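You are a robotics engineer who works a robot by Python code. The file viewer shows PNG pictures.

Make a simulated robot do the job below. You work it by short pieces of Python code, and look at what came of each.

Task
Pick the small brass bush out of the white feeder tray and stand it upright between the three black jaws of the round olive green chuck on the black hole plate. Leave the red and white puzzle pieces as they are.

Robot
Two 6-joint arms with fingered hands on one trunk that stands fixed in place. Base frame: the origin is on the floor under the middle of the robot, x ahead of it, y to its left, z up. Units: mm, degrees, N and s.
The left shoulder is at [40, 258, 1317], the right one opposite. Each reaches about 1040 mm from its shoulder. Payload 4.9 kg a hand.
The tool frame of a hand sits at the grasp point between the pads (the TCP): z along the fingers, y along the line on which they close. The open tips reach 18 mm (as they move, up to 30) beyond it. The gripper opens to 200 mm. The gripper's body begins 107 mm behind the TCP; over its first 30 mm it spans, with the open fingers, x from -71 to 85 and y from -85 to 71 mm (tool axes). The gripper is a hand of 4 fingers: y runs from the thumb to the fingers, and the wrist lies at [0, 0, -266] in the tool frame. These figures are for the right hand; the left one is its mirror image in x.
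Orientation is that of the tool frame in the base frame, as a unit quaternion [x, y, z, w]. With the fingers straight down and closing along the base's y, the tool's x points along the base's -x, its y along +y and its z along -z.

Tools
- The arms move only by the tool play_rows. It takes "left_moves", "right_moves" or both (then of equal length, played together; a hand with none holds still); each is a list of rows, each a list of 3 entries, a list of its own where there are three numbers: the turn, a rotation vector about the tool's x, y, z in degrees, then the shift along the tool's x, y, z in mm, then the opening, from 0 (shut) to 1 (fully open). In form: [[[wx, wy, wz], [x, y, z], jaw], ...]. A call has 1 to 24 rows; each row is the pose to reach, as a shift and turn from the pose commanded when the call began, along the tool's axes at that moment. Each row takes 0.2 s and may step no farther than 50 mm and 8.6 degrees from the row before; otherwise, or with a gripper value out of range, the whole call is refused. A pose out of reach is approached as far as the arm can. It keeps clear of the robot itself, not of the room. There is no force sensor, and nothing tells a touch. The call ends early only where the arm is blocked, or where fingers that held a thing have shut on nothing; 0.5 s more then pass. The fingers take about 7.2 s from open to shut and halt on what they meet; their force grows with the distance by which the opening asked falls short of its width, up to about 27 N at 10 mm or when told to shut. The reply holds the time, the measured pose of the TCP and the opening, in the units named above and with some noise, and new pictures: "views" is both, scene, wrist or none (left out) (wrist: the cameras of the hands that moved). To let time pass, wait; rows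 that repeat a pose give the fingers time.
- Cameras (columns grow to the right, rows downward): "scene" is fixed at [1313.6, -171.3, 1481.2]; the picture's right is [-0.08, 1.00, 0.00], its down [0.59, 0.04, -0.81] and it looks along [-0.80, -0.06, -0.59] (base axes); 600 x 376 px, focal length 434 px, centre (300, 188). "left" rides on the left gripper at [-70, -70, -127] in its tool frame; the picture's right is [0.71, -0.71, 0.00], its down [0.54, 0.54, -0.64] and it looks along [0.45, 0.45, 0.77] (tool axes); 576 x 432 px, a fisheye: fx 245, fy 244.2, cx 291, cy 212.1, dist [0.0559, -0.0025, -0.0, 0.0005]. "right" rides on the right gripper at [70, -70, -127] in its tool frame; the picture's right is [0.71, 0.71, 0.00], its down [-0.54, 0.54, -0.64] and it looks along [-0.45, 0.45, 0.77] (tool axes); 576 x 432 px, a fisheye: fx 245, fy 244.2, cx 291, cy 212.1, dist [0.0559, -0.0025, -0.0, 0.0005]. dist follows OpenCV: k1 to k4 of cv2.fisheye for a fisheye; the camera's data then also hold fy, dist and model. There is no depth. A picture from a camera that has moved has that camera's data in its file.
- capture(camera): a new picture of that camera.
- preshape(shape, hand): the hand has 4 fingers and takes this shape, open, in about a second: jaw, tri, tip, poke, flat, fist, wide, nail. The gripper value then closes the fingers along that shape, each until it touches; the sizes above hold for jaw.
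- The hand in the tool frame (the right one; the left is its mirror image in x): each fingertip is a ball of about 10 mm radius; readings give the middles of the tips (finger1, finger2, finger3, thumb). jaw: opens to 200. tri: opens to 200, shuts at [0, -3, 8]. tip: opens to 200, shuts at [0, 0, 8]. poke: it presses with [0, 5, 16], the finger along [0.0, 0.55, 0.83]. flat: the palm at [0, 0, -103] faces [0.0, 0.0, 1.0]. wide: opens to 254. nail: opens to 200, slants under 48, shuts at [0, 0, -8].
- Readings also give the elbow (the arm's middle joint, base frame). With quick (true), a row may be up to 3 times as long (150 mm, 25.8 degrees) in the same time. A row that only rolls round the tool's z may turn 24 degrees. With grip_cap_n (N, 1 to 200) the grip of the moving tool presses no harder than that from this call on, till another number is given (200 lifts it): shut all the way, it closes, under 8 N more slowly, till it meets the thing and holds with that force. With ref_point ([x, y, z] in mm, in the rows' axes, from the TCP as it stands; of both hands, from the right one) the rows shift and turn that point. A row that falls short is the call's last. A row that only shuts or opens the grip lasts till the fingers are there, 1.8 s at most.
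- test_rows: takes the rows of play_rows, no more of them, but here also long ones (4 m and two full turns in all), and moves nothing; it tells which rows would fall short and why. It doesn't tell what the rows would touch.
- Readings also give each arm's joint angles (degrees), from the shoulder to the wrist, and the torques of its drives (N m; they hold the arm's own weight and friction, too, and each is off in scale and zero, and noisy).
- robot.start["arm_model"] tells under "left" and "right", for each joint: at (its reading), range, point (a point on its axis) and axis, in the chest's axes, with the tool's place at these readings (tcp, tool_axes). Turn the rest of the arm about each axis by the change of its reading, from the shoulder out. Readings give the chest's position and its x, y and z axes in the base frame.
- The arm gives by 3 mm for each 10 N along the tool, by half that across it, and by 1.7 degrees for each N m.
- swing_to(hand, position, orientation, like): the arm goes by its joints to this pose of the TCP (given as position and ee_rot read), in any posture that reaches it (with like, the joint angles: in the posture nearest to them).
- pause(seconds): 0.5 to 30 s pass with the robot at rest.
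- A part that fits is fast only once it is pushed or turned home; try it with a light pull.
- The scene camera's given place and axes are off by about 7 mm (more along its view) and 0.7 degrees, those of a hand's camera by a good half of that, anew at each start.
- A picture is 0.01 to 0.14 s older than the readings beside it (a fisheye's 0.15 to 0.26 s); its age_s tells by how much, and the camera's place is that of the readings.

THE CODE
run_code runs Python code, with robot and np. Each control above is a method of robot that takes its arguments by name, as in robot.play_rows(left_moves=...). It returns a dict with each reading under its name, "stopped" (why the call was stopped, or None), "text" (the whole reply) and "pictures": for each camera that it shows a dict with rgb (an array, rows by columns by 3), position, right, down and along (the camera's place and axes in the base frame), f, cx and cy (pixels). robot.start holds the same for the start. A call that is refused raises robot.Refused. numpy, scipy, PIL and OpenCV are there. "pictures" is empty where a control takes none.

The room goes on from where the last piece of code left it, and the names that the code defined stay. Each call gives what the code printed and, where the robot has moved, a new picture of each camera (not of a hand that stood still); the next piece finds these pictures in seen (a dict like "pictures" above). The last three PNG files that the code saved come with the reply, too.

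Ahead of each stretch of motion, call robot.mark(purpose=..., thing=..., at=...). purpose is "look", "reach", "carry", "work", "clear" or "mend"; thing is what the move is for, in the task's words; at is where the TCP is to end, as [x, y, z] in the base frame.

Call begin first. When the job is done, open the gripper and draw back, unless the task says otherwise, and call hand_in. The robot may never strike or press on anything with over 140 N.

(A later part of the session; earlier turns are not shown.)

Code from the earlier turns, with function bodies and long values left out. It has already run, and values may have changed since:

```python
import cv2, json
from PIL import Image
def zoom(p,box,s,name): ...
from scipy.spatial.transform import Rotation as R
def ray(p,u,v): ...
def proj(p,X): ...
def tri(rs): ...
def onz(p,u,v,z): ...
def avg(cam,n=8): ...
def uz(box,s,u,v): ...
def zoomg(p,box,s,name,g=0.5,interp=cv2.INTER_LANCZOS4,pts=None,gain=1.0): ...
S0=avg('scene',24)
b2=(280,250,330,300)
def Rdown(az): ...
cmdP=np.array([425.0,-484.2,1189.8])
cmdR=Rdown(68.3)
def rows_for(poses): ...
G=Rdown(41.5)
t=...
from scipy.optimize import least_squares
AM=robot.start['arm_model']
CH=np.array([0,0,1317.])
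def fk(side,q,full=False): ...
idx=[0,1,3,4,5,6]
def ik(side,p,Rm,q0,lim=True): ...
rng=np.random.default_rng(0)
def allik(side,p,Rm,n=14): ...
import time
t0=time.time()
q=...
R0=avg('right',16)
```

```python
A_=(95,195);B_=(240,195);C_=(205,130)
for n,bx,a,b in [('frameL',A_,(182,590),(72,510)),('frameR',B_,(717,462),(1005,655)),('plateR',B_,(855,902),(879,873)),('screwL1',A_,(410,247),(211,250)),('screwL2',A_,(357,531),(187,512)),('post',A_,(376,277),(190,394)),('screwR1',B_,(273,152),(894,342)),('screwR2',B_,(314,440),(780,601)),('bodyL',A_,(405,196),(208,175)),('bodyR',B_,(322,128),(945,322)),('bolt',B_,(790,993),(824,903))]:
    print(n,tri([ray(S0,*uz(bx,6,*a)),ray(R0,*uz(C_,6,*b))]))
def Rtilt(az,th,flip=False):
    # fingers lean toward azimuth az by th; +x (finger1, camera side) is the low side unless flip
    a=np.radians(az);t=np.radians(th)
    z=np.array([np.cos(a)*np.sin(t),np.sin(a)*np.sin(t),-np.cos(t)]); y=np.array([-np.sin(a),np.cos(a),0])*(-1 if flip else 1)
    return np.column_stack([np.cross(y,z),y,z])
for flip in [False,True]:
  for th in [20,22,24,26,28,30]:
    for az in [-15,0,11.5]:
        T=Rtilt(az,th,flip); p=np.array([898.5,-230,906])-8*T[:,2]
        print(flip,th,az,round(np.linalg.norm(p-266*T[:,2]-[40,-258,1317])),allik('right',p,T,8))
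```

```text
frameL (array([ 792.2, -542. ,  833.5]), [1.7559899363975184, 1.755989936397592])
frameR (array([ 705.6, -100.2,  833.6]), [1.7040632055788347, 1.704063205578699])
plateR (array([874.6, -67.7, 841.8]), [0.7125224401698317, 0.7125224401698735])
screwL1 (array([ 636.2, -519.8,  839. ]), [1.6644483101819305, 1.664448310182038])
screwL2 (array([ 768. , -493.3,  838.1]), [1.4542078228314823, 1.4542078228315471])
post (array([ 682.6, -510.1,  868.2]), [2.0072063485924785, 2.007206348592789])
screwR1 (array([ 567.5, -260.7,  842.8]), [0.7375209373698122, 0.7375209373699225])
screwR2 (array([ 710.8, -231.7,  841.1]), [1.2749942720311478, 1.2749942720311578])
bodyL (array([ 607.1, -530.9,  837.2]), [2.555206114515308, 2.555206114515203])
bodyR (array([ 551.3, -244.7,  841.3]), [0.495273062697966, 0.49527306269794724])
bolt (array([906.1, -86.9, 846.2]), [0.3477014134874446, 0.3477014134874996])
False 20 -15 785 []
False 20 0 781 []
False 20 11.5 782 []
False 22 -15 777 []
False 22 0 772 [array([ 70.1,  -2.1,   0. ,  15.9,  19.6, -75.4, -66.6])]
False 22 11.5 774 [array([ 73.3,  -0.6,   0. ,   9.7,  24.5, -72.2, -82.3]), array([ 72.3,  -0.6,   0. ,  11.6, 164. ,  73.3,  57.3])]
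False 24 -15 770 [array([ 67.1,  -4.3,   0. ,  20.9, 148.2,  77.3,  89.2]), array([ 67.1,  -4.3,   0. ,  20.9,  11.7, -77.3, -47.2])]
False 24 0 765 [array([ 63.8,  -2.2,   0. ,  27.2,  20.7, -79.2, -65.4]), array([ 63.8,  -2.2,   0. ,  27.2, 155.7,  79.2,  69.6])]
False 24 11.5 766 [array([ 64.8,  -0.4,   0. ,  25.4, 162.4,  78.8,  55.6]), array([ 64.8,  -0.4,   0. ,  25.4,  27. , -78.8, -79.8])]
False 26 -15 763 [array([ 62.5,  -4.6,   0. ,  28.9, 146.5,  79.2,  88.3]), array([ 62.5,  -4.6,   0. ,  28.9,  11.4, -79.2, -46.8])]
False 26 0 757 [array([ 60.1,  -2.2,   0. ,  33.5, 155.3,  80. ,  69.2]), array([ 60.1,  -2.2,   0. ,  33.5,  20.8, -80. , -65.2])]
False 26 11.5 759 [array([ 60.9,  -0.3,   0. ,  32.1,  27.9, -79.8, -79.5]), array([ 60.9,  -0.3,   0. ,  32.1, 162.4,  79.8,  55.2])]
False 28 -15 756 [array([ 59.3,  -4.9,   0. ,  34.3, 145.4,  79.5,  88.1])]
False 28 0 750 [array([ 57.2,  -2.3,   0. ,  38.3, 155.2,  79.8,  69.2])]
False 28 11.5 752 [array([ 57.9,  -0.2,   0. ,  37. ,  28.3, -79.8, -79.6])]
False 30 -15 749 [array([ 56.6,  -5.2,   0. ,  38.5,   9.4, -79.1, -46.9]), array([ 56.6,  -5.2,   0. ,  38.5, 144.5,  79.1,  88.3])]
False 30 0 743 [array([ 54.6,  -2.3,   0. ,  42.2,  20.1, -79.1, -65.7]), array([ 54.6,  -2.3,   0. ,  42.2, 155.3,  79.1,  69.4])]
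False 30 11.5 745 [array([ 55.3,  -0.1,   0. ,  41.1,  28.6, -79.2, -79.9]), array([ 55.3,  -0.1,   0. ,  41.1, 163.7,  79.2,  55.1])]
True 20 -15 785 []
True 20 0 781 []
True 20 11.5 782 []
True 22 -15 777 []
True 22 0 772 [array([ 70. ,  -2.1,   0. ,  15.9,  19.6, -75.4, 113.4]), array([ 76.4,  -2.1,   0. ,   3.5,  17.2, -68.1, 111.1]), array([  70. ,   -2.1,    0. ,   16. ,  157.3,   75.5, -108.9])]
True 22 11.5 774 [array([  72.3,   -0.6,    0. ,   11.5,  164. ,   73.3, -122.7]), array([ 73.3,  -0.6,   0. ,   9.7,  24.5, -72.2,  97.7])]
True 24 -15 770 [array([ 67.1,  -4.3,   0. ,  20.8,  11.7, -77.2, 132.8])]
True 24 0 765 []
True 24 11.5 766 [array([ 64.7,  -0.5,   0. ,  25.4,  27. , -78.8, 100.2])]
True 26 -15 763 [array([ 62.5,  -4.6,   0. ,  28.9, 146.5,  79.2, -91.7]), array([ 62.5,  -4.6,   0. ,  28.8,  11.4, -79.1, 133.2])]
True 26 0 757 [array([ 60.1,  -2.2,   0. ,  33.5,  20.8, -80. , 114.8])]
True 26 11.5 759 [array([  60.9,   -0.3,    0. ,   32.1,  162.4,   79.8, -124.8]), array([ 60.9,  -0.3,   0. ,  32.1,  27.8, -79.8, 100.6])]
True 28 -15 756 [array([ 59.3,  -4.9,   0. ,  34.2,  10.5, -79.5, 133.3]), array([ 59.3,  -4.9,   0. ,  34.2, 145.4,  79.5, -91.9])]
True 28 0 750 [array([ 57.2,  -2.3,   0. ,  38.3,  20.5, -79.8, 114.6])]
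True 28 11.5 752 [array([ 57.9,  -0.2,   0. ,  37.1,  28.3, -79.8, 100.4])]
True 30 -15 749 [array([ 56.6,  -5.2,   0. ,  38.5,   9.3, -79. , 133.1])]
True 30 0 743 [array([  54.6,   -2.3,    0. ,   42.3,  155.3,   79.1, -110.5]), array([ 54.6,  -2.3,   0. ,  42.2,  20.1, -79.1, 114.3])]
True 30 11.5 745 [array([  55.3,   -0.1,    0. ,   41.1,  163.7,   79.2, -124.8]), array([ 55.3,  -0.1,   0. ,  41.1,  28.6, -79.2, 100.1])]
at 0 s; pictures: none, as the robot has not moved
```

```python
TH=25
q0=np.array(AM['right']['at'])
for az in [85,101]:
  T=Rtilt(az,TH); p=np.array([692.5,-416,867])-8*T[:,2]+[0,0,100]
  for q in allik('right',p,T,20):
    print('az',az,'q',q,'dq',q-q0)
    for s in np.linspace(0,1,7):
        P_,T_,pts=fk('right',q0+(q-q0)*s,True); print('    ',P_,np.round(T_[:,2],2)*100,pts[3])
    qq=q
    for s in np.linspace(0,1,6):
        T2=Rtilt(az*(1-s),TH); p2=np.array([692.5,-416,960])*(1-s)+np.array([898.5,-230,960])*s-8*T2[:,2]
        qq,e=ik('right',p2,T2,qq); print('   carry',qq,round(e,1))
```

```text
az 85 q [  48.    26.6    0.    58.2  101.5 -143.6 -123.7] dq [  35.6  -76.5    0.   -57.2  214.1 -261.4 -220.6]
     [ 425.  -483.6 1190.3] [  -0.    0. -100.] [  53.7 -621.6 1406.7]
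     [ 579.9 -394.7 1290.3] [ 52.  60. -61.] [  70.4 -631.3 1329.5]
     [ 685.8 -475.  1483.4] [83. 51. 22.] [ 102.9 -622.6 1257.4]
     [ 734.2 -707.2 1487.8] [ 88. -23.  42.] [ 148.3 -595.9 1196.5]
     [ 763.7 -792.8 1249. ] [ 79. -55. -26.] [ 201.9 -552.5 1151.3]
     [ 751.2 -626.4 1032. ] [ 51.  -6. -86.] [ 257.9 -494.6 1124.8]
     [ 692.2 -419.4  974.3] [  4.  42. -91.] [ 310.1 -425.1 1118.2]
   carry [  47.7   26.5    0.    57.9  100.4 -142.2 -125.1] 0.0
   carry [  46.9   22.5    0.    61.    88.1 -129.6 -115.4] 0.0
   carry [  47.1   17.2    0.    62.5   74.4 -119.3 -103.8] 0.0
   carry [  48.9   10.8    0.    60.9   58.7 -110.1  -91.1] 0.0
   carry [  53.2    3.9    0.    54.2   41.7 -100.8  -77.4] 0.0
   carry [ 62.3  -2.3   0.   37.4  24.3 -89.  -61.9] 0.0
az 101 q [  55.4   23.9    0.    46.5  100.9 -151.4 -136.6] dq [  43.   -79.2    0.   -69.   213.4 -269.2 -233.6]
     [ 425.  -483.6 1190.3] [  -0.    0. -100.] [  53.7 -621.6 1406.7]
     [ 592.6 -411.4 1305.8] [ 57.  59. -58.] [  71.1 -631.3 1327.4]
     [ 694.6 -524.1 1506.4] [86. 42. 28.] [ 108.  -621.3 1255.1]
     [ 728.1 -775.9 1484.6] [ 84. -37.  40.] [ 160.3 -592.1 1197.1]
     [ 753.3 -836.9 1218.5] [ 71. -61. -36.] [ 221.5 -545.2 1158.9]
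     [ 744.5 -635.1 1011.7] [ 40.  -3. -92.] [ 284.1 -483.1 1143.3]
     [ 693.1 -419.3  974.3] [ -8.  41. -91.] [ 339.7 -409.1 1150.3]
   carry [  55.1   23.8    0.    46.    99.3 -149.7 -138.5] 0.0
   carry [  52.6   21.3    0.    51.4   89.2 -134.4 -127.3] 0.0
   carry [  50.7   17.2    0.    56.2   77.  -121.7 -113.2] 0.0
   carry [  50.7   11.4    0.    57.7   61.6 -110.9  -97.6] 0.0
   carry [  53.7    4.4    0.    53.2   43.5 -101.   -80.8] 0.0
   carry [ 62.3  -2.3   0.   37.4  24.3 -89.  -61.9] 0.0
az 101 q [ 55.4  23.9   0.   46.5 154.9 151.4 -82.7] dq [  42.9  -79.2    0.   -69.   267.4   33.6 -179.6]
     [ 425.  -483.6 1190.3] [  -0.    0. -100.] [  53.7 -621.6 1406.7]
     [ 385.6 -346.7 1322.2] [-21.  83. -52.] [  71.1 -631.3 1327.4]
     [ 334.9 -430.1 1536.8] [-49.  78.  40.] [ 108.  -621.3 1255.1]
     [ 311.9 -701.9 1559. ] [-73.  -9.  68.] [ 160.3 -592.1 1197.1]
     [ 397.1 -881.8 1316.8] [-63. -78.   1.] [ 221.5 -545.2 1158.9]
     [ 567.6 -757.7 1035.5] [-27. -49. -83.] [ 284.1 -483.1 1143.3]
     [ 693.1 -419.3  974.3] [ -8.  41. -91.] [ 339.6 -409.1 1150.3]
   carry [ 55.1  23.8   0.   46.  156.2 149.7 -81.6] 0.0
   carry [ 54.1  20.3   0.   50.4 164.  137.6 -49.6] 14.0
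   carry [ 52.4  15.1   0.   56.1 164.  127.  -19.4] 27.1
   carry [ 51.2   9.9   0.   58.5 164.  113.8   9.9] 17.1
   carry [ 53.7   4.4   0.   53.2 161.  101.   36.7] 0.0
   carry [ 62.3  -2.3   0.   37.4 151.9  89.1  65.7] 0.0
at 0 s; pictures: none, as the robot has not moved
```

```python
print('bench corner',tri([ray(S0,12,218),ray(R0,180,196)]),onz(S0,12,218,900))
AZ=92
Tg=Rtilt(AZ,TH); bush=np.array([692.5,-416,867.])
p1=bush-8*Tg[:,2]+[0,0,125]
robot.mark(purpose='reach',thing='small brass bush',at=(bush-8*Tg[:,2]).tolist())
r=robot.preshape(shape='tip',hand='right');print(r['text'])
r0b=r
R0b=avg('right',8); S0b=avg('scene',8)
print(R0b['position'])
```

```text
bench corner (array([ 728.6, -682.5,  938. ]), [68.45045003994206, 68.45045003994231]) [ 671.3 -817.6  900. ]
clock: 0.9
left_position: [737.4, -30.9, 1111.6]
left_ee_rot: [0.188, 0.982, -0.001, -0.001]
left_finger_gap: 199.9
left_shape: jaw
left_fingertips: [[-109.9, -0.2, 8.1], [0.0, 109.5, 9.0], [109.8, -0.2, 8.2], [0.7, -110.1, 8.6]]
left_joint angles: [76.4, -23.5, 0.0, 33.1, 117.9, 143.3, -147.3]
left_joint torques: [25.47, -7.89, -2.43, 11.65, -0.01, -0.22, -0.58]
left_elbow: [380.5, 107.8, 1268.1]
right_position: [424.4, -485.0, 1189.1]
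right_ee_rot: [0.188, 0.982, 0.0, 0.0]
right_finger_gap: 199.8
right_shape: tip
right_fingertips: [[142.4, 0.7, -8.0], [0.3, 108.8, 8.3], [-142.2, -0.1, -8.1], [-0.4, -109.9, 8.3]]
right_joint angles: [12.5, 103.1, 0.0, 115.5, -112.5, 117.8, 96.9]
right_joint torques: [11.45, 19.01, 0.24, -3.29, 0.05, 0.05, -0.1]
right_elbow: [54.0, -620.8, 1406.1]
chest position: [-0.0, 0.4, 1316.7]
chest axes: [[1.0, 0.0, 0.0], [0.0, 1.0, 0.0], [0.0, 0.0, 1.0]]
[ 334.2 -521.6 1316.6]
at 1 s; pictures: scene
```

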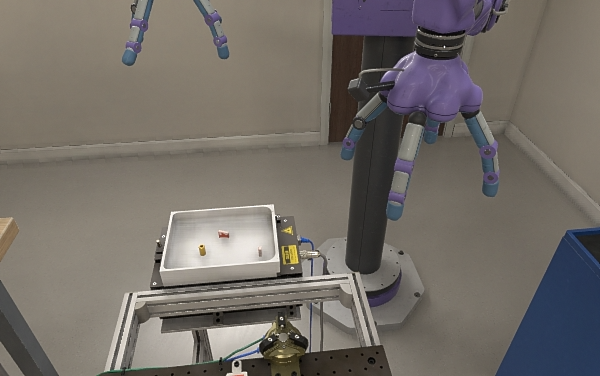

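```python
AZ=98
Tg=Rtilt(AZ,TH)
p1=bush-8*Tg[:,2]+[0,0,125]
qA,e=ik('right',p1,Tg,[55,24,0,46,100,-151,-136]);print(qA,e)
try:
    r=robot.swing_to(hand='right',position=p1.tolist(),orientation=R.from_matrix(Tg).as_quat().tolist(),like=qA.tolist())
    print(r['text']); cmdP=p1.copy();cmdR=Tg.copy(); r1=r
    R1=avg('right',12);S1=avg('scene',12)
    zoomg(R1,(0,0,576,432),2,'a.png',1)
except robot.Refused as ex: print('refused',ex)
```

```text
[  55.3   24.7    0.    50.2  107.2 -156.5 -127.3] 4.3099829949144054e-13
clock: 11.4
left_position: [737.4, -31.0, 1111.6]
left_ee_rot: [0.188, 0.982, -0.001, -0.001]
left_finger_gap: 200.0
left_shape: jaw
left_fingertips: [[-109.9, -0.2, 8.1], [0.0, 109.5, 9.0], [109.8, -0.2, 8.2], [0.7, -110.1, 8.6]]
left_joint angles: [76.4, -23.5, 0.0, 33.1, 117.9, 143.4, -147.3]
left_joint torques: [25.6, -6.97, -2.2, 11.98, 0.06, -0.26, -0.52]
left_elbow: [380.5, 107.8, 1268.1]
right_position: [693.4, -420.1, 998.6]
right_ee_rot: [0.736, -0.641, -0.162, -0.142]
right_finger_gap: 199.5
right_shape: tip
right_fingertips: [[145.7, -0.1, -13.0], [0.3, 108.8, 8.3], [-146.2, 0.0, -12.9], [-0.4, -109.9, 8.3]]
right_joint angles: [55.2, 24.7, 0.0, 50.3, 107.2, -156.3, -127.3]
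right_joint torques: [29.69, 7.2, 0.16, 10.6, 0.79, 0.52, -0.1]
right_elbow: [337.3, -413.8, 1155.4]
chest position: [-0.0, 0.4, 1316.7]
chest axes: [[1.0, 0.0, 0.0], [0.0, 1.0, 0.0], [0.0, 0.0, 1.0]]
at 11 s; pictures: scene, right, a.png
```

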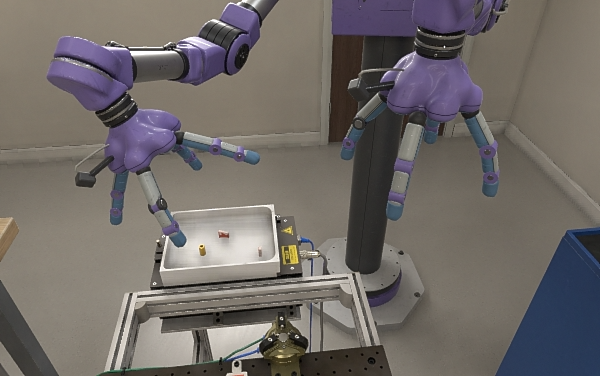

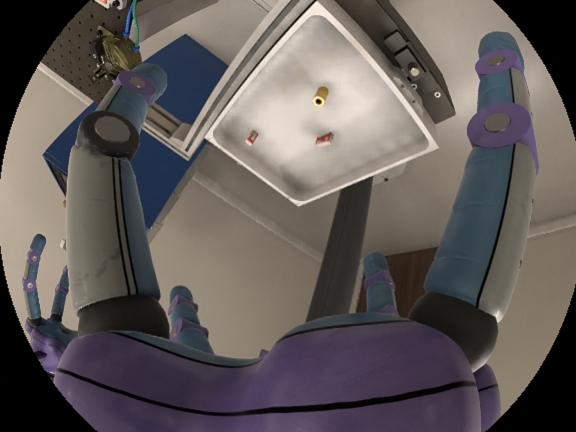

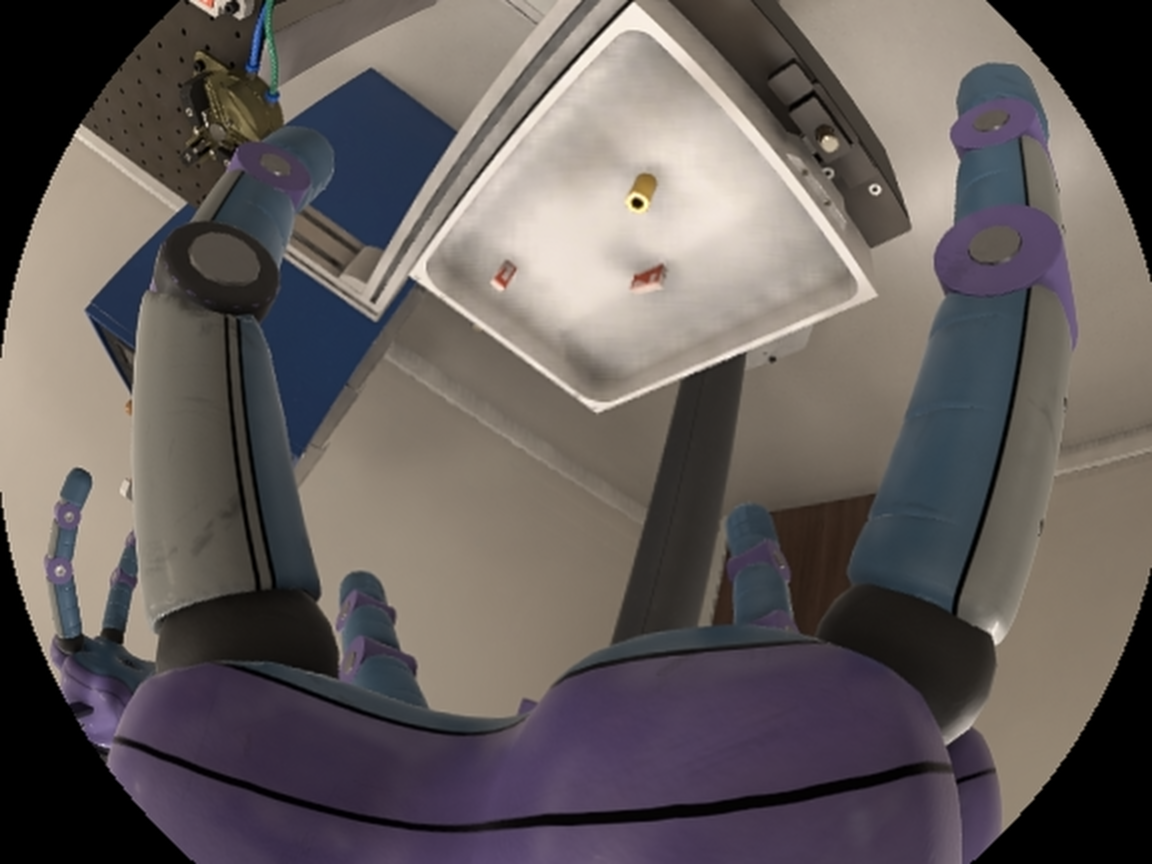

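```python
zoomg(R1,(300,78,340,118),24,'a.png',1)
zoomg(R1,(84,22,148,90),15,'b.png',0.55,gain=1.5)
def tool(r):
    return np.array(r['right_position']),R.from_quat(r['right_ee_rot']).as_matrix()
Pt,Tt=tool(r1)
print(Tt.T@(R1['position']-Pt),Tg.T@(R1['position']-p1), r1['right_ee_rot'])
with np.printoptions(precision=4): print(Tg.T@np.array([R1['right'],R1['down'],R1['along']]).T); print(Rdown(68.3).T@np.array([R0['right'],R0['down'],R0['along']]).T)
tips=[Pt+Tt@np.array(t) for t in r1['right_fingertips']]
zoomg(S1,(70,100,280,260),5,'c.png',0.8,pts=tips+[R1['position']])
print([proj(R1,t)*2 for t in tips])
print(proj(R1,[692.5,-416,870])*2,proj(R1,[692.5,-416,850])*2,proj(R1,[898.5,-230,897])*2)
```

```text
[  68.7  -69.5 -127.6] [  69.5  -69.4 -127.6] [0.736, -0.641, -0.162, -0.142]
[[ 0.7067 -0.542  -0.4549]
 [ 0.7075  0.5427  0.4526]
 [ 0.0015 -0.6418  0.7669]]
[[ 0.7062 -0.5436 -0.4537]
 [ 0.7081  0.5412  0.4537]
 [-0.0011 -0.6415  0.7671]]
[array([992.9, 117. ]), array([750.3, 523.6]), array([369.7, 588.5]), array([311.1, 172.3])]
[655.9 202.9] [663.3 184.1] [209.1 138.9]
at 11 s; pictures: a.png, b.png, c.png
```

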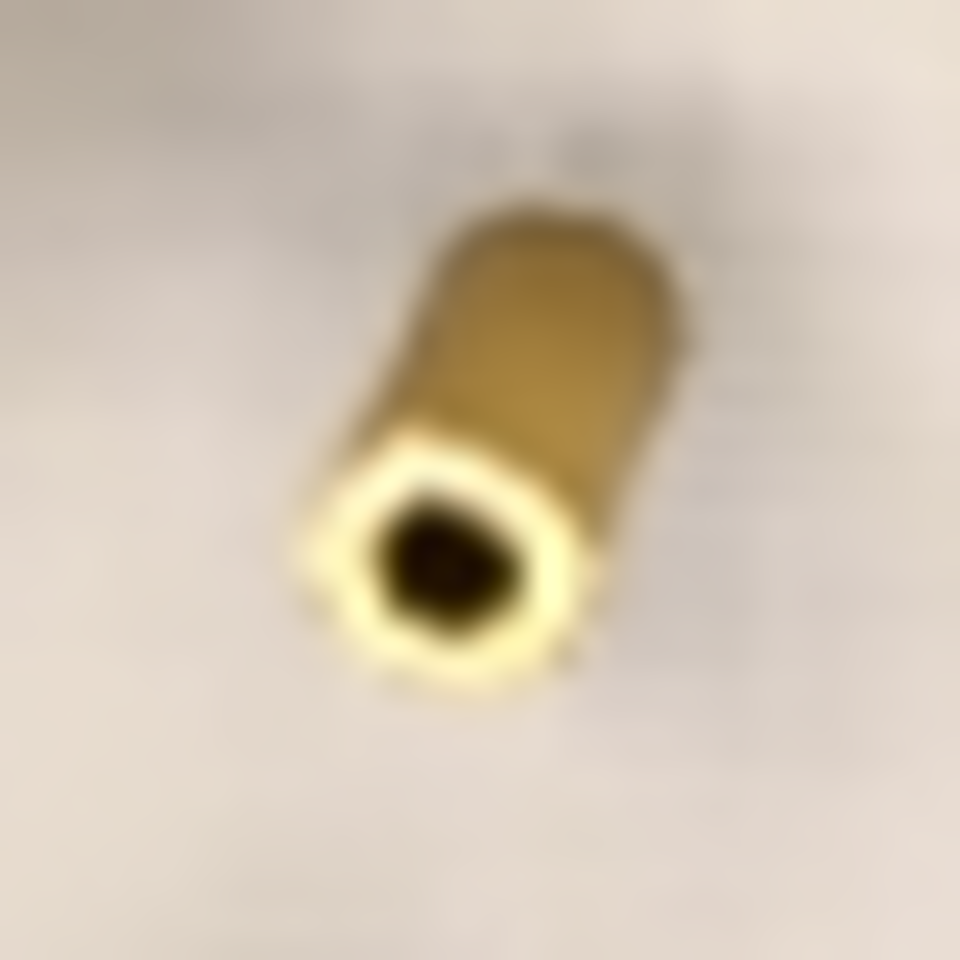

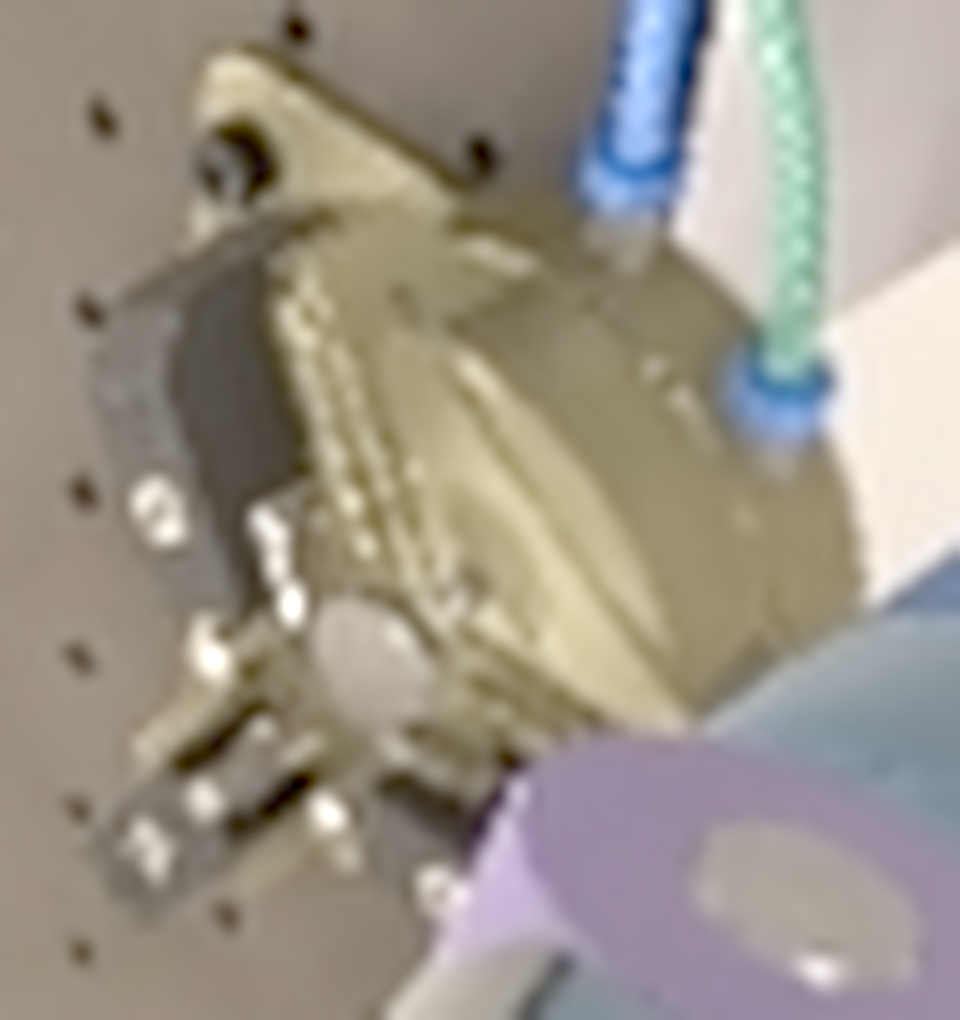

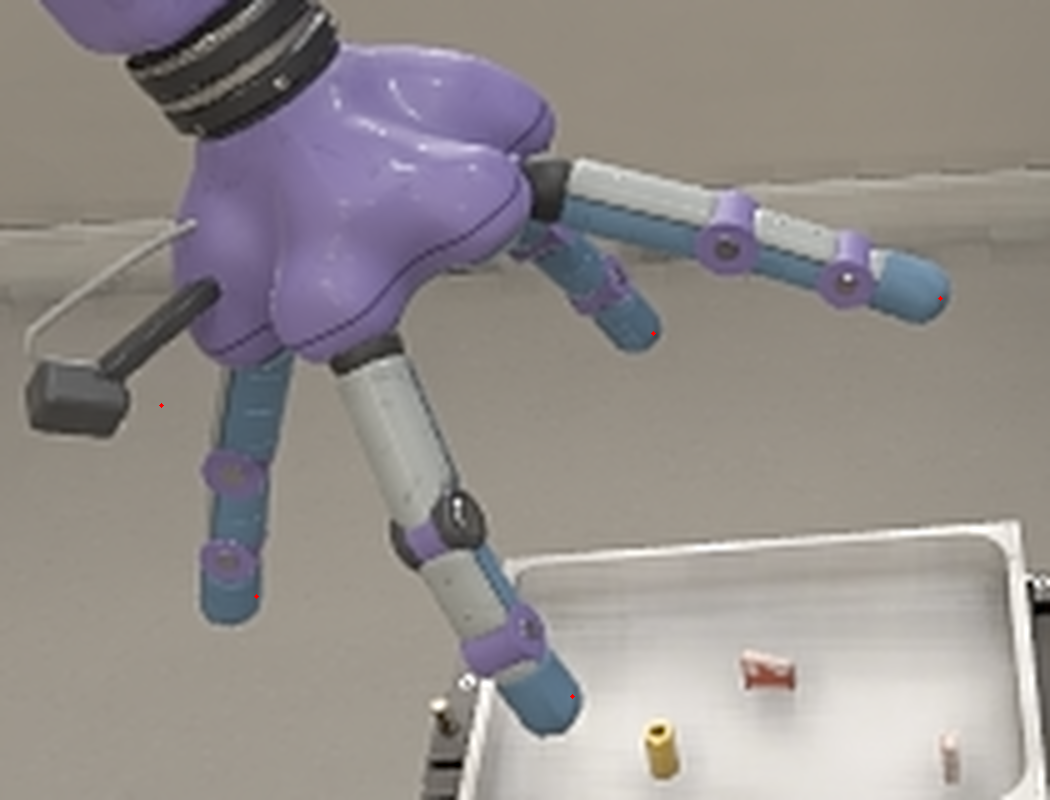

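```python
def montage(items,name,half=10,s=12,cols=4,g=0.8):
    tiles=[]
    for lab,p,(u,v),*rest in items:
        M=np.array([[1/s,0,u-half],[0,1/s,v-half]],np.float32)
        c=cv2.warpAffine(p['rgb'].astype(np.float32),M,(2*half*s,2*half*s),flags=cv2.INTER_CUBIC|cv2.WARP_INVERSE_MAP)
        c=(255*(np.clip(c,0,255)/255)**g).astype(np.uint8).copy()
        cv2.drawMarker(c,(half*s,half*s),(255,0,0),cv2.MARKER_CROSS,9,1)
        if rest:
            for a,b in rest[0]: cv2.circle(c,(int(round((a-u+half)*s)),int(round((b-v+half)*s))),1,(255,0,0),-1)
        cv2.putText(c,lab,(2,12),0,.45,(0,255,0),1); tiles.append(c)
    while len(tiles)%cols: tiles.append(np.zeros_like(tiles[0]))
    Image.fromarray(np.vstack([np.hstack(tiles[i:i+cols]) for i in range(0,len(tiles),cols)])).save(name)
z2=lambda u,v: uz((0,0),2,u,v)
bb=(254,308);ch1=(84,22)
OBS={'S':{'top':uz((180,225),16,345,339),'c1':uz(A_,6,456,101),'c2':uz(B_,6,203,56),'c3':uz(B_,6,236,399),'c4':uz(A_,6,390,459),
 'sL1':uz(A_,6,410,247),'sL2':uz(A_,6,357,531),'post':uz(A_,6,376,277),'sR1':uz(B_,6,273,152),'sR2':uz(B_,6,314,440),'frameR':uz(B_,6,717,462),'frameL':uz(A_,6,182,590),'plateR':uz(B_,6,855,902),
 'j191':uz(bb,17,468,180),'j311':uz(bb,17,272,535),'j71':uz(bb,17,731,484),'disc':uz(bb,17,503,495)},
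 'R0':{'top':uz(C_,6,410,494),'c1':uz(C_,6,264,243),'c2':uz(C_,6,869,355),'c3':uz(C_,6,727,676),'c4':uz(C_,6,216,597),'sL1':uz(C_,6,211,250),'sL2':uz(C_,6,187,512),'post':uz(C_,6,190,394),'sR1':uz(C_,6,894,342),'sR2':uz(C_,6,780,601),'frameR':uz(C_,6,1005,655),'frameL':uz(C_,6,72,510),'plateR':uz(C_,6,879,873),'j311':uz(b2,18,350,612),'j71':uz(b2,18,570,643)},
 'R1':{'top':uz((300,78),24,447,566),'c1':z2(877,294),'c2':z2(597,413),'c3':z2(410,275),'c4':z2(634,2),'sL1':z2(874,189),'post':z2(829,143),'frameR':z2(378,320),'j311':uz(ch1,15,159,513),'j71':uz(ch1,15,150,851),'j191':uz(ch1,15,440,892),'disc':uz(ch1,15,371,663)}}
IM={'S':S0,'R0':R0,'R1':R1}
for k,n in zip(OBS,'abc'): montage([(l,IM[k],o) for l,o in OBS[k].items()],n+'.png')
```

```text
at 11 s; pictures: a.png, b.png, c.png
```

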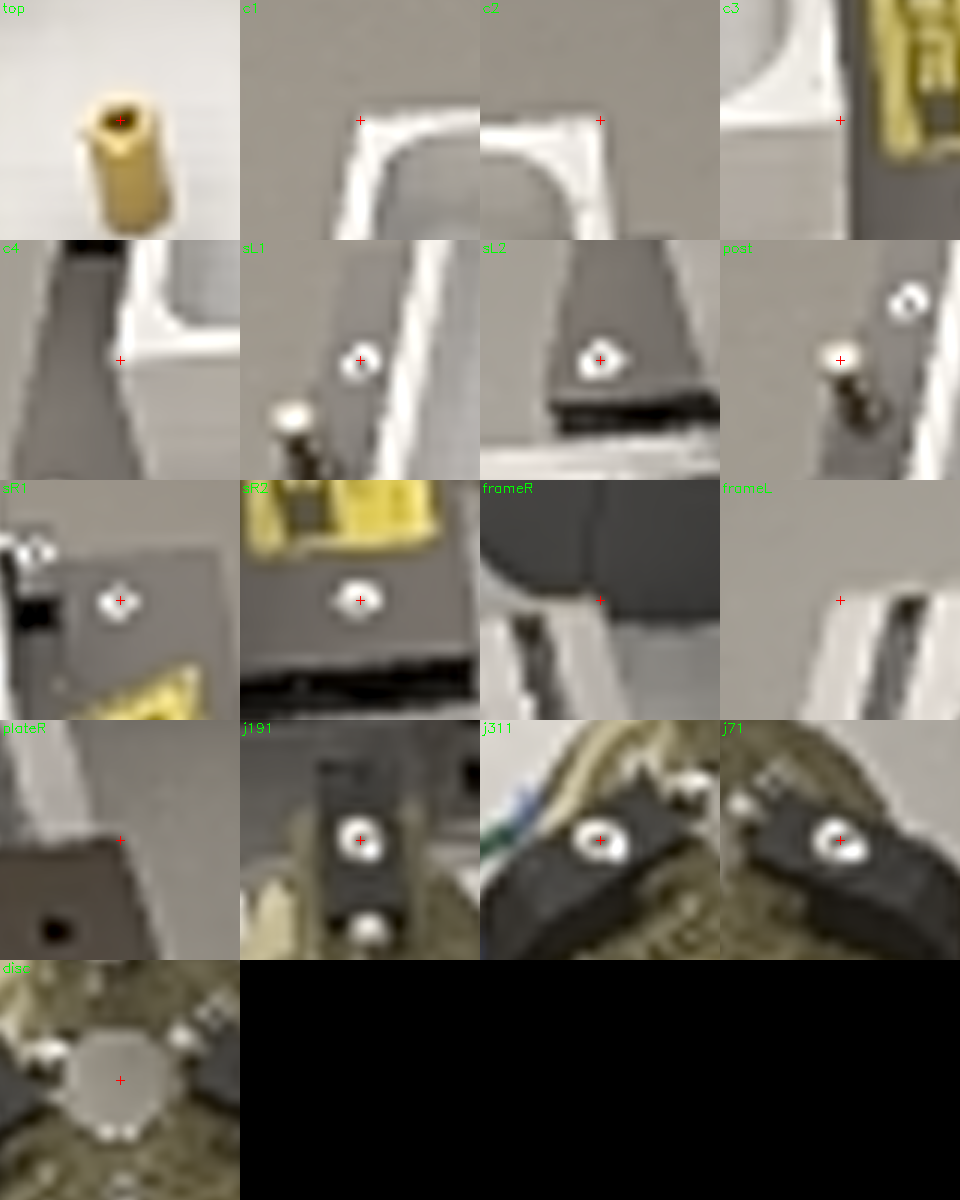

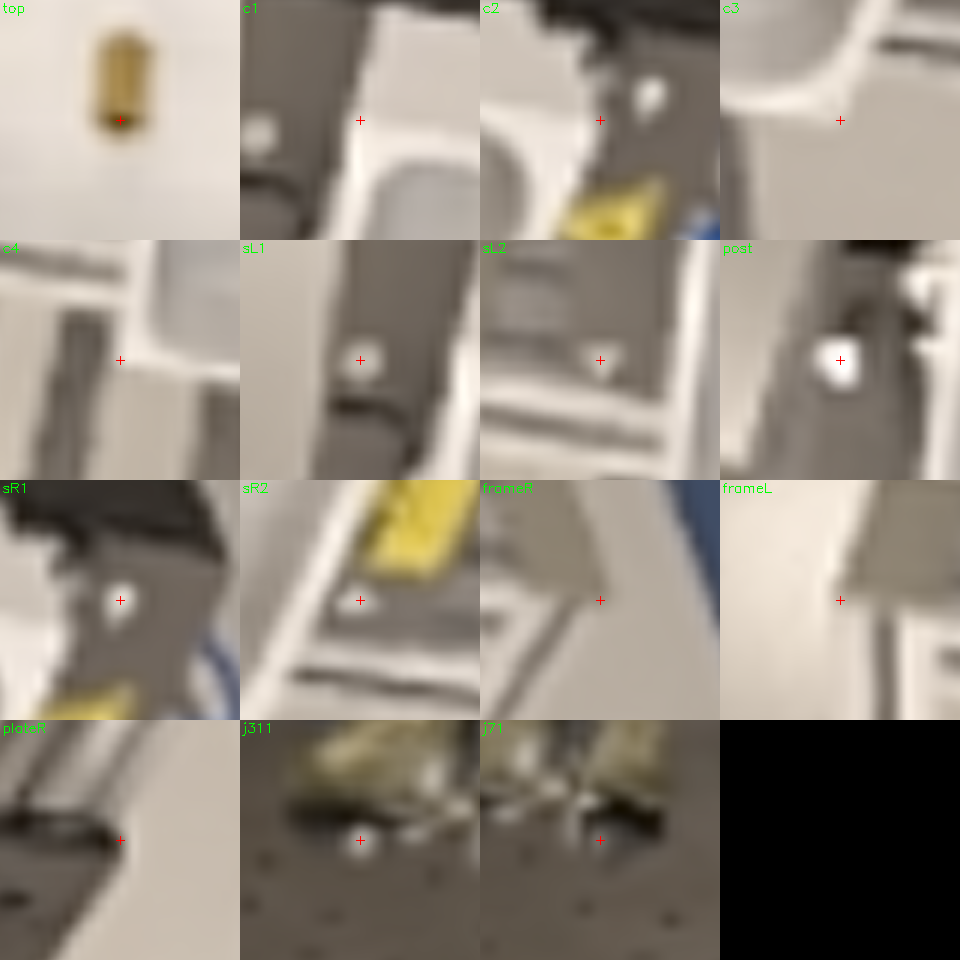

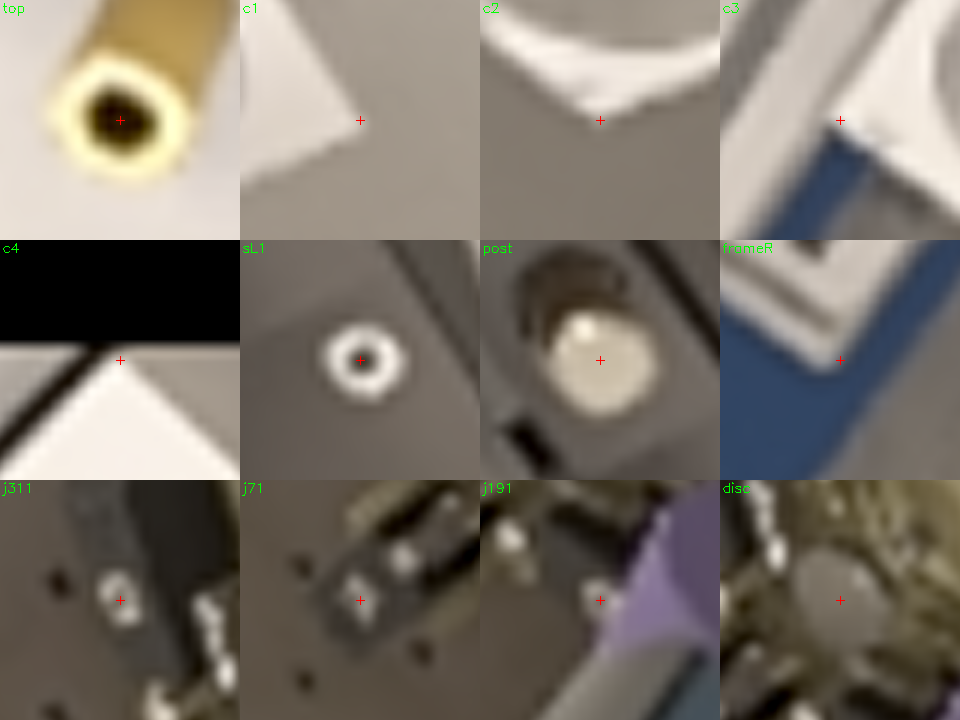

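```python
def sph(p,X,rad=10,n=36):
    d=np.array(X)-p['position'];L=np.linalg.norm(d);d/=L
    a=np.cross(d,[.3,.5,.8]);a/=np.linalg.norm(a);b=np.cross(d,a)
    t=np.linspace(0,2*np.pi,n,endpoint=False);rr=rad/np.sqrt(1-(rad/L)**2)
    return proj(p,np.array(X)+rr*(np.outer(np.cos(t),a)+np.outer(np.sin(t),b)))
def tipsW(r,side='right'):
    P_=np.array(r[side+'_position']);T=R.from_quat(r[side+'_ee_rot']).as_matrix()
    return [P_+T@np.array(t) for t in r[side+'_fingertips']]
r0=robot.start
montage([('R1 %d'%i,R1,proj(R1,X),sph(R1,X)) for i,X in enumerate(tipsW(r1))]+[('R0 %d'%i,R0,proj(R0,X),sph(R0,X)) for i,X in enumerate(tipsW(r0))],'a.png',half=32,s=5)
montage([('S1 %d'%i,S1,proj(S1,X),sph(S1,X)) for i,X in enumerate(tipsW(r1))]+[('L %d'%i,S0,proj(S0,X),sph(S0,X)) for i,X in enumerate(tipsW(r0,'left'))]+[('S0 %d'%i,S0,proj(S0,X),sph(S0,X)) for i,X in enumerate(tipsW(r0))],'b.png',half=16,s=10)
```

```text
at 11 s; pictures: a.png, b.png
```

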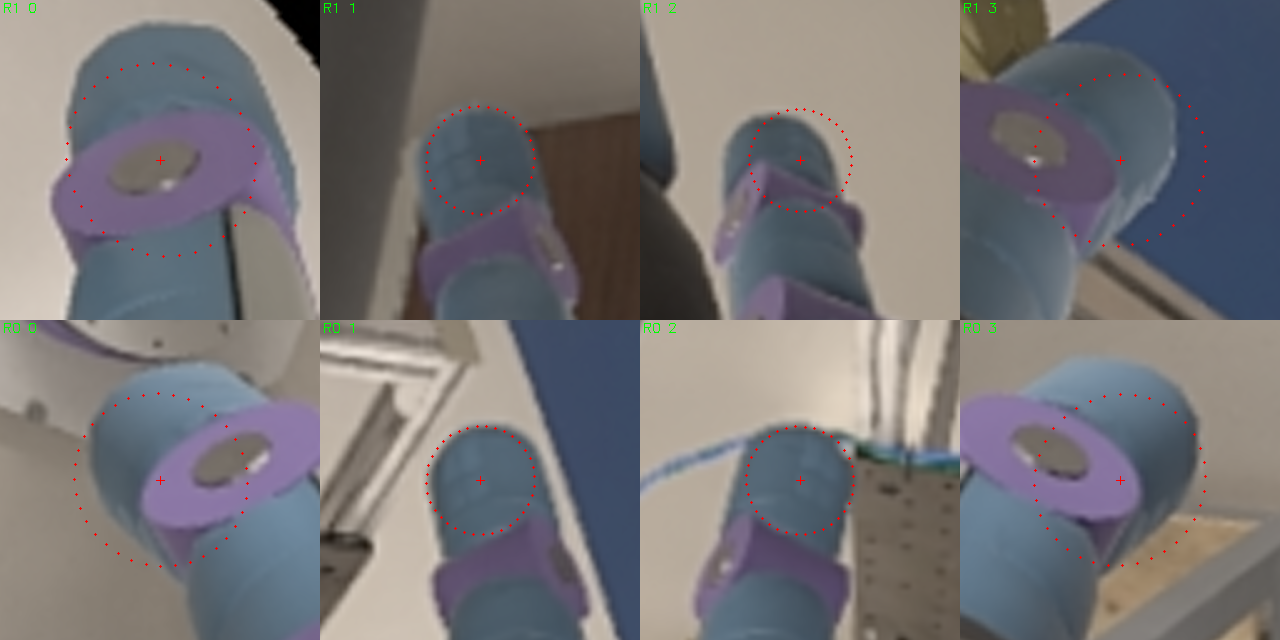

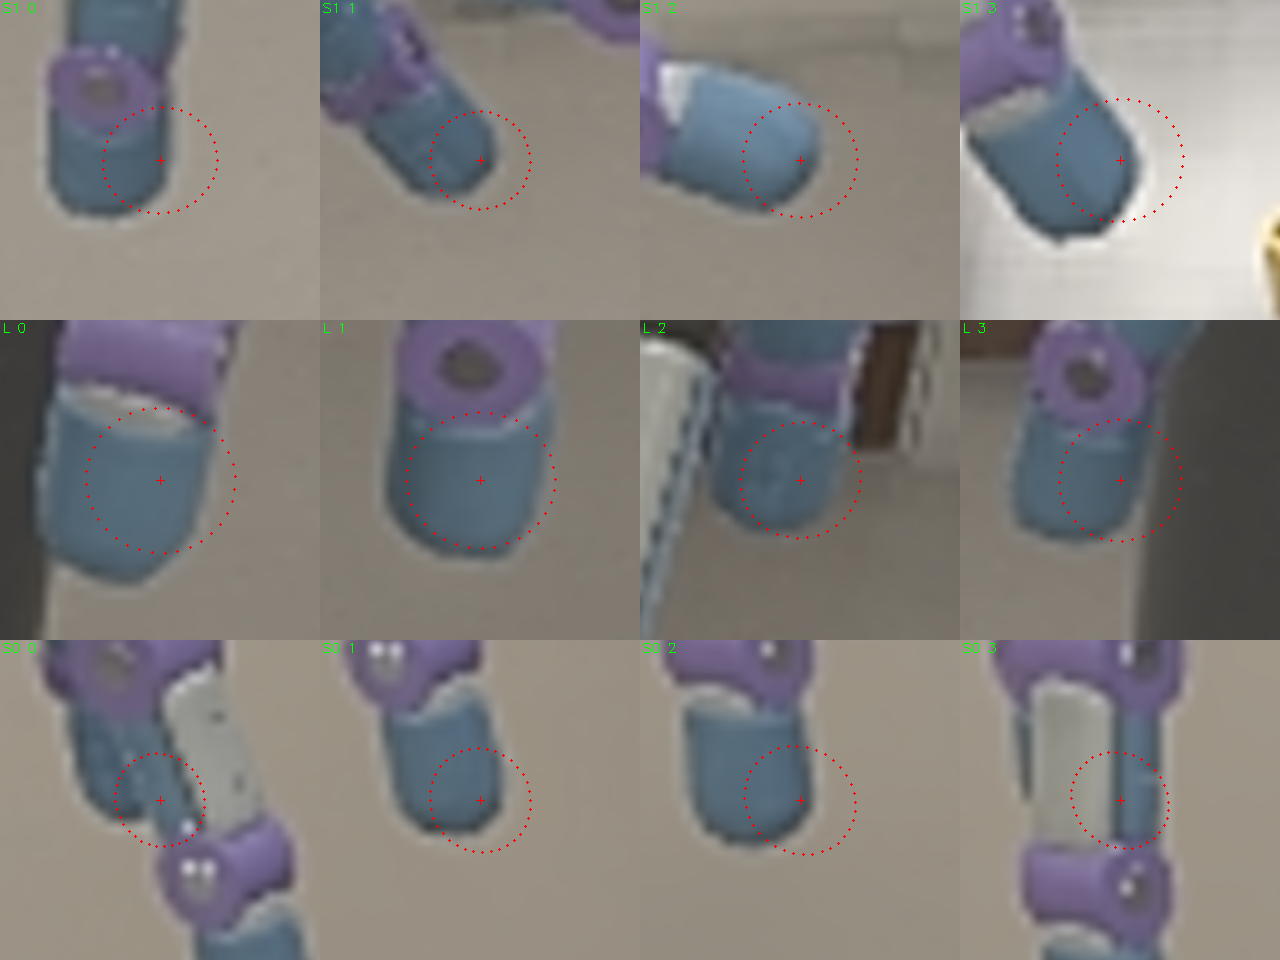

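```python
OBS['R1']['frameR']=(OBS['R1']['frameR'][0]-1,OBS['R1']['frameR'][1]+1.2)
OBS['R1']['c3']=(OBS['R1']['c3'][0]-.5,OBS['R1']['c3'][1])
RC0=np.array([[.7071,.7071,0],[-.5424,.5424,-.6416],[-.4537,.4537,.767]]).T
U,_,Vt=np.linalg.svd(RC0);RC0=U@Vt; TC0=np.array([69.8,-69.3,-127.2])
def camaxes(p):
    U,_,Vt=np.linalg.svd(np.column_stack([p['right'],p['down'],p['along']]));return U@Vt
def prior_pose(r,p,cp=None,cr=None):
    Pr,Tr=tool(r);Tc=camaxes(p)@RC0.T
    Ts=[Tr,Tc]+([cr] if cr is not None else []);T=R.from_matrix(np.array(Ts)).mean().as_matrix()
    Ps=[Pr,p['position']-T@TC0]+([cp] if cp is not None else [])
    return np.mean(Ps,0),T
POSE={'R0':prior_pose(r0,R0,np.array([425,-483.6,1190.3])),'R1':prior_pose(r1,R1,p1,Tg),'L':(np.array(r0['left_position']),R.from_quat(r0['left_ee_rot']).as_matrix())}
TIPS=[] # cam, pose key, tip in tool, pixel, sigma
def addtip(cam,key,r,p,i,off,sig,side='right'):
    TIPS.append((cam,key,np.array(r[side+'_fingertips'][i]),proj(p,tipsW(r,side)[i])+off,sig))
for i,o in enumerate([(-5.2,0),(-3.7,-1.4),(-4,-1),(-4.8,1.2)]): addtip('S','R1',r1,S1,i,o,.6)
for i,o in enumerate([(-4.1,2.8),(-1.4,.8),(-2.5,-.6),(-4.3,.2)]): addtip('S','L',r0,S0,i,o,.7,'left')
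for i,o in enumerate([(-3.8,-2.5),(-3.2,-1.8),(-4.7,-1)]): addtip('S','R0',r0,S0,i,o,.6)
for i,o,s in [(0,(3.6,-6.6),2.5),(1,(.4,-.4),1),(2,(-1,0),1),(3,(-2,-7.4),2.5)]: addtip('H','R0',r0,R0,i,o,s)
for i,o,s in [(0,(2.4,-7.6),2.5),(2,(-4.4,1),1.5)]: addtip('H','R1',r1,R1,i,o,s)
SIG={}
def mk(p,pos,Rm):
    q=dict(p);q['position']=pos;q['right'],q['down'],q['along']=Rm.T;return q
rv=lambda v:R.from_rotvec(np.radians(v)).as_matrix()
def BA(verbose=True):
    names=sorted({n for k in OBS for n in OBS[k] if sum(n in OBS[j] for j in OBS)>1}); keys=list(POSE)
    X0=[tri([ray(IM[k],*OBS[k][n]) for k in OBS if n in OBS[k]])[0] for n in names]
    def unpack(x):
        cams={'S':mk(S0,S0['position']+x[0:3],rv(x[3:6])@camaxes(S0))};poses={}
        for i,k in enumerate(keys):
            d=x[14+6*i:20+6*i];P_=POSE[k][0]+d[:3];T=rv(d[3:])@POSE[k][1];poses[k]=(P_,T)
            if k in IM: cams[k]=mk(IM[k],P_+T@(TC0+x[6:9]),T@rv(x[9:12])@RC0)
        return cams,poses,dict(zip(names,x[14+6*len(keys):].reshape(-1,3)))
    def f(x,show=False):
        cams,poses,X=unpack(x)
        res=[x[0:3]/7,x[3:6]/.6,x[6:9]/3.5,x[9:12]/.35,x[12:14]/1.]
        for i in range(len(keys)): d=x[14+6*i:20+6*i];res+=[d[:3]/.6,d[3:]/.12]
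        for k in OBS:
            for n,o in OBS[k].items():
                if n in X:
                    e=proj(cams[k],X[n])-o;res.append(e/SIG.get((k,n),.25 if n in('top','sL1') else .5))
                    if show and np.abs(e).max()>.7: print(' res',k,n,e)
        for cam,k,t,o,s in TIPS:
            rad=np.array([t[0],t[1],0])/np.hypot(t[0],t[1]);ax=np.array([0,0,1.])
            if abs(t[0])>130: ax,rad=(ax+rad)*.707,(rad-ax)*.707
            e=proj(cams['S' if cam=='S' else k],poses[k][0]+poses[k][1]@(t+rad*x[12]+ax*x[13]))-o;res.append(e/s)
            if show and np.abs(e).max()>s: print(' tip',cam,k,t,e)
        return np.concatenate(res)
    s=least_squares(f,np.r_[np.zeros(14+6*len(keys)),np.ravel(X0)],loss='soft_l1',f_scale=1.5)
    sd=np.sqrt(np.diag(np.linalg.inv(s.jac.T@s.jac)))
    cams,poses,X=unpack(s.x)
    if verbose:
        f(s.x,True)
        with np.printoptions(precision=2):
            print('scene',s.x[:6],'hand',s.x[6:12],'sd',sd[6:12],'tipoff',s.x[12:14]);print(s.x[14:14+6*len(keys)].reshape(-1,6))
        for n,e in zip(names,sd[14+6*len(keys):].reshape(-1,3)): print(n,X[n],e)
    return cams,poses,X,s.x
cams,poses,X,xx=BA()
print((X['j191']+X['j311']+X['j71'])/3)
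```

```text
res R0 c1 [-0.8 -0.2]
 res R0 frameR [1.  0.1]
 tip S L [-109.9   -0.2    8.1] [ 0.2 -0.8]
 tip H R0 [  0.3 108.8   8.3] [ 1.3 -0.4]
scene [-9.54  5.42  0.92 -0.   -0.44 -0.06] hand [-2.57  2.79  1.37 -0.37  0.17 -0.11] sd [0.84 0.75 0.99 0.14 0.15 0.13] tipoff [1.06 0.05]
[[-0.    0.01  0.19  0.07 -0.03  0.08]
 [-0.13 -0.   -0.03 -0.03 -0.01 -0.05]
 [ 0.19 -0.04 -0.17  0.02  0.02  0.01]]
c1 [ 602.8 -498.8  880.6] [1.1 0.8 1.4]
c2 [ 560.7 -280.5  881.1] [1.1 0.9 1.4]
c3 [ 731.3 -248.1  881.4] [1.  1.  1.3]
c4 [ 772.8 -466.2  880.2] [0.9 0.9 1.4]
disc [ 896.2 -223.5  883.2] [1.2 1.1 1.3]
frameL [ 791.7 -534.5  836. ] [1.3 1.3 1.7]
frameR [705.9 -94.  836.7] [1.3 1.3 1.6]
j191 [ 873.1 -228.8  898.9] [1.1 1.1 1.3]
j311 [ 911.9 -242.1  898.5] [1.1 1.1 1.3]
j71 [ 904.  -201.6  898.9] [1.2 1.1 1.3]
plateR [874.4 -62.5 846.2] [1.7 1.2 2. ]
post [ 682.7 -503.2  870.1] [1.  0.8 1.5]
sL1 [ 637.5 -512.6  840.4] [0.9 0.8 1.2]
sL2 [ 768.  -486.   840.5] [1.3 1.2 1.6]
sR1 [ 569.9 -254.4  843.7] [1.3 1.1 1.7]
sR2 [ 712.3 -225.9  843.4] [1.4 1.1 1.7]
top [ 694.3 -409.   873.4] [0.8 0.7 1.1]
[ 896.3 -224.1  898.8]
at 11 s; pictures: none, as the robot has not moved
```

```python
def ring(c,rad,n=28,T=np.eye(3)):
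    t=np.linspace(0,2*np.pi,n,endpoint=False);return np.array(c)+rad*np.c_[np.cos(t),np.sin(t),0*t]@T.T
top=X['top']
it=[]
for k in ['R1','S']:
    for H in [20,22,24]:
        pts=np.vstack([ring(top,6),ring(top-[0,0,H],6)])
        it.append(('%s H%d'%(k,H),cams[k],proj(cams[k],top-[0,0,11]),proj(cams[k],pts)))
montage(it,'a.png',half=13,s=16,cols=3,g=1)
for n,a,b in [('p191',(479,303),(328,812)),('p311',(400,455),(212,657)),('p71',(592,435),(204,798))]:
    Y,e=tri([ray(cams['S'],*uz(bb,17,*a)),ray(cams['R1'],*uz(ch1,15,*b))]);print(n,Y,Y-[896.3,-224,883.2],e)
def chuckpts(c,zj=14,rin=14,w=5.5):
    pts=list(ring(c,7.5))
    for a in np.radians([191.2,311.2,71.2]):
        e=np.array([np.cos(a),np.sin(a),0]);n=np.array([-e[1],e[0],0])
        for rr in np.arange(rin,36,2): pts+=[c+e*rr+n*w+[0,0,zj],c+e*rr-n*w+[0,0,zj]]
        for ww in np.linspace(-w,w,6): pts.append(c+e*rin+n*ww+[0,0,zj])
    return pts
seat=np.array([896.3,-224,883.2])
zoomg(cams['S'],(254,308,314,364),17,'b.png',0.65,gain=1.3,pts=chuckpts(seat))
zoomg(cams['R1'],(84,40,134,90),20,'c.png',0.6,gain=1.4,pts=chuckpts(seat))
```

```text
p191 [ 886.4 -226.2  898.8] [-9.9 -2.2 15.6] [0.027291451654706766, 0.027291451654766558]
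p311 [ 902.7 -231.6  898.5] [ 6.4 -7.6 15.3] [0.13417111759586062, 0.13417111759614844]
p71 [ 899.5 -214.4  898.7] [ 3.2  9.6 15.5] [0.08516187606047798, 0.08516187606032492]
at 11 s; pictures: a.png, b.png, c.png
```

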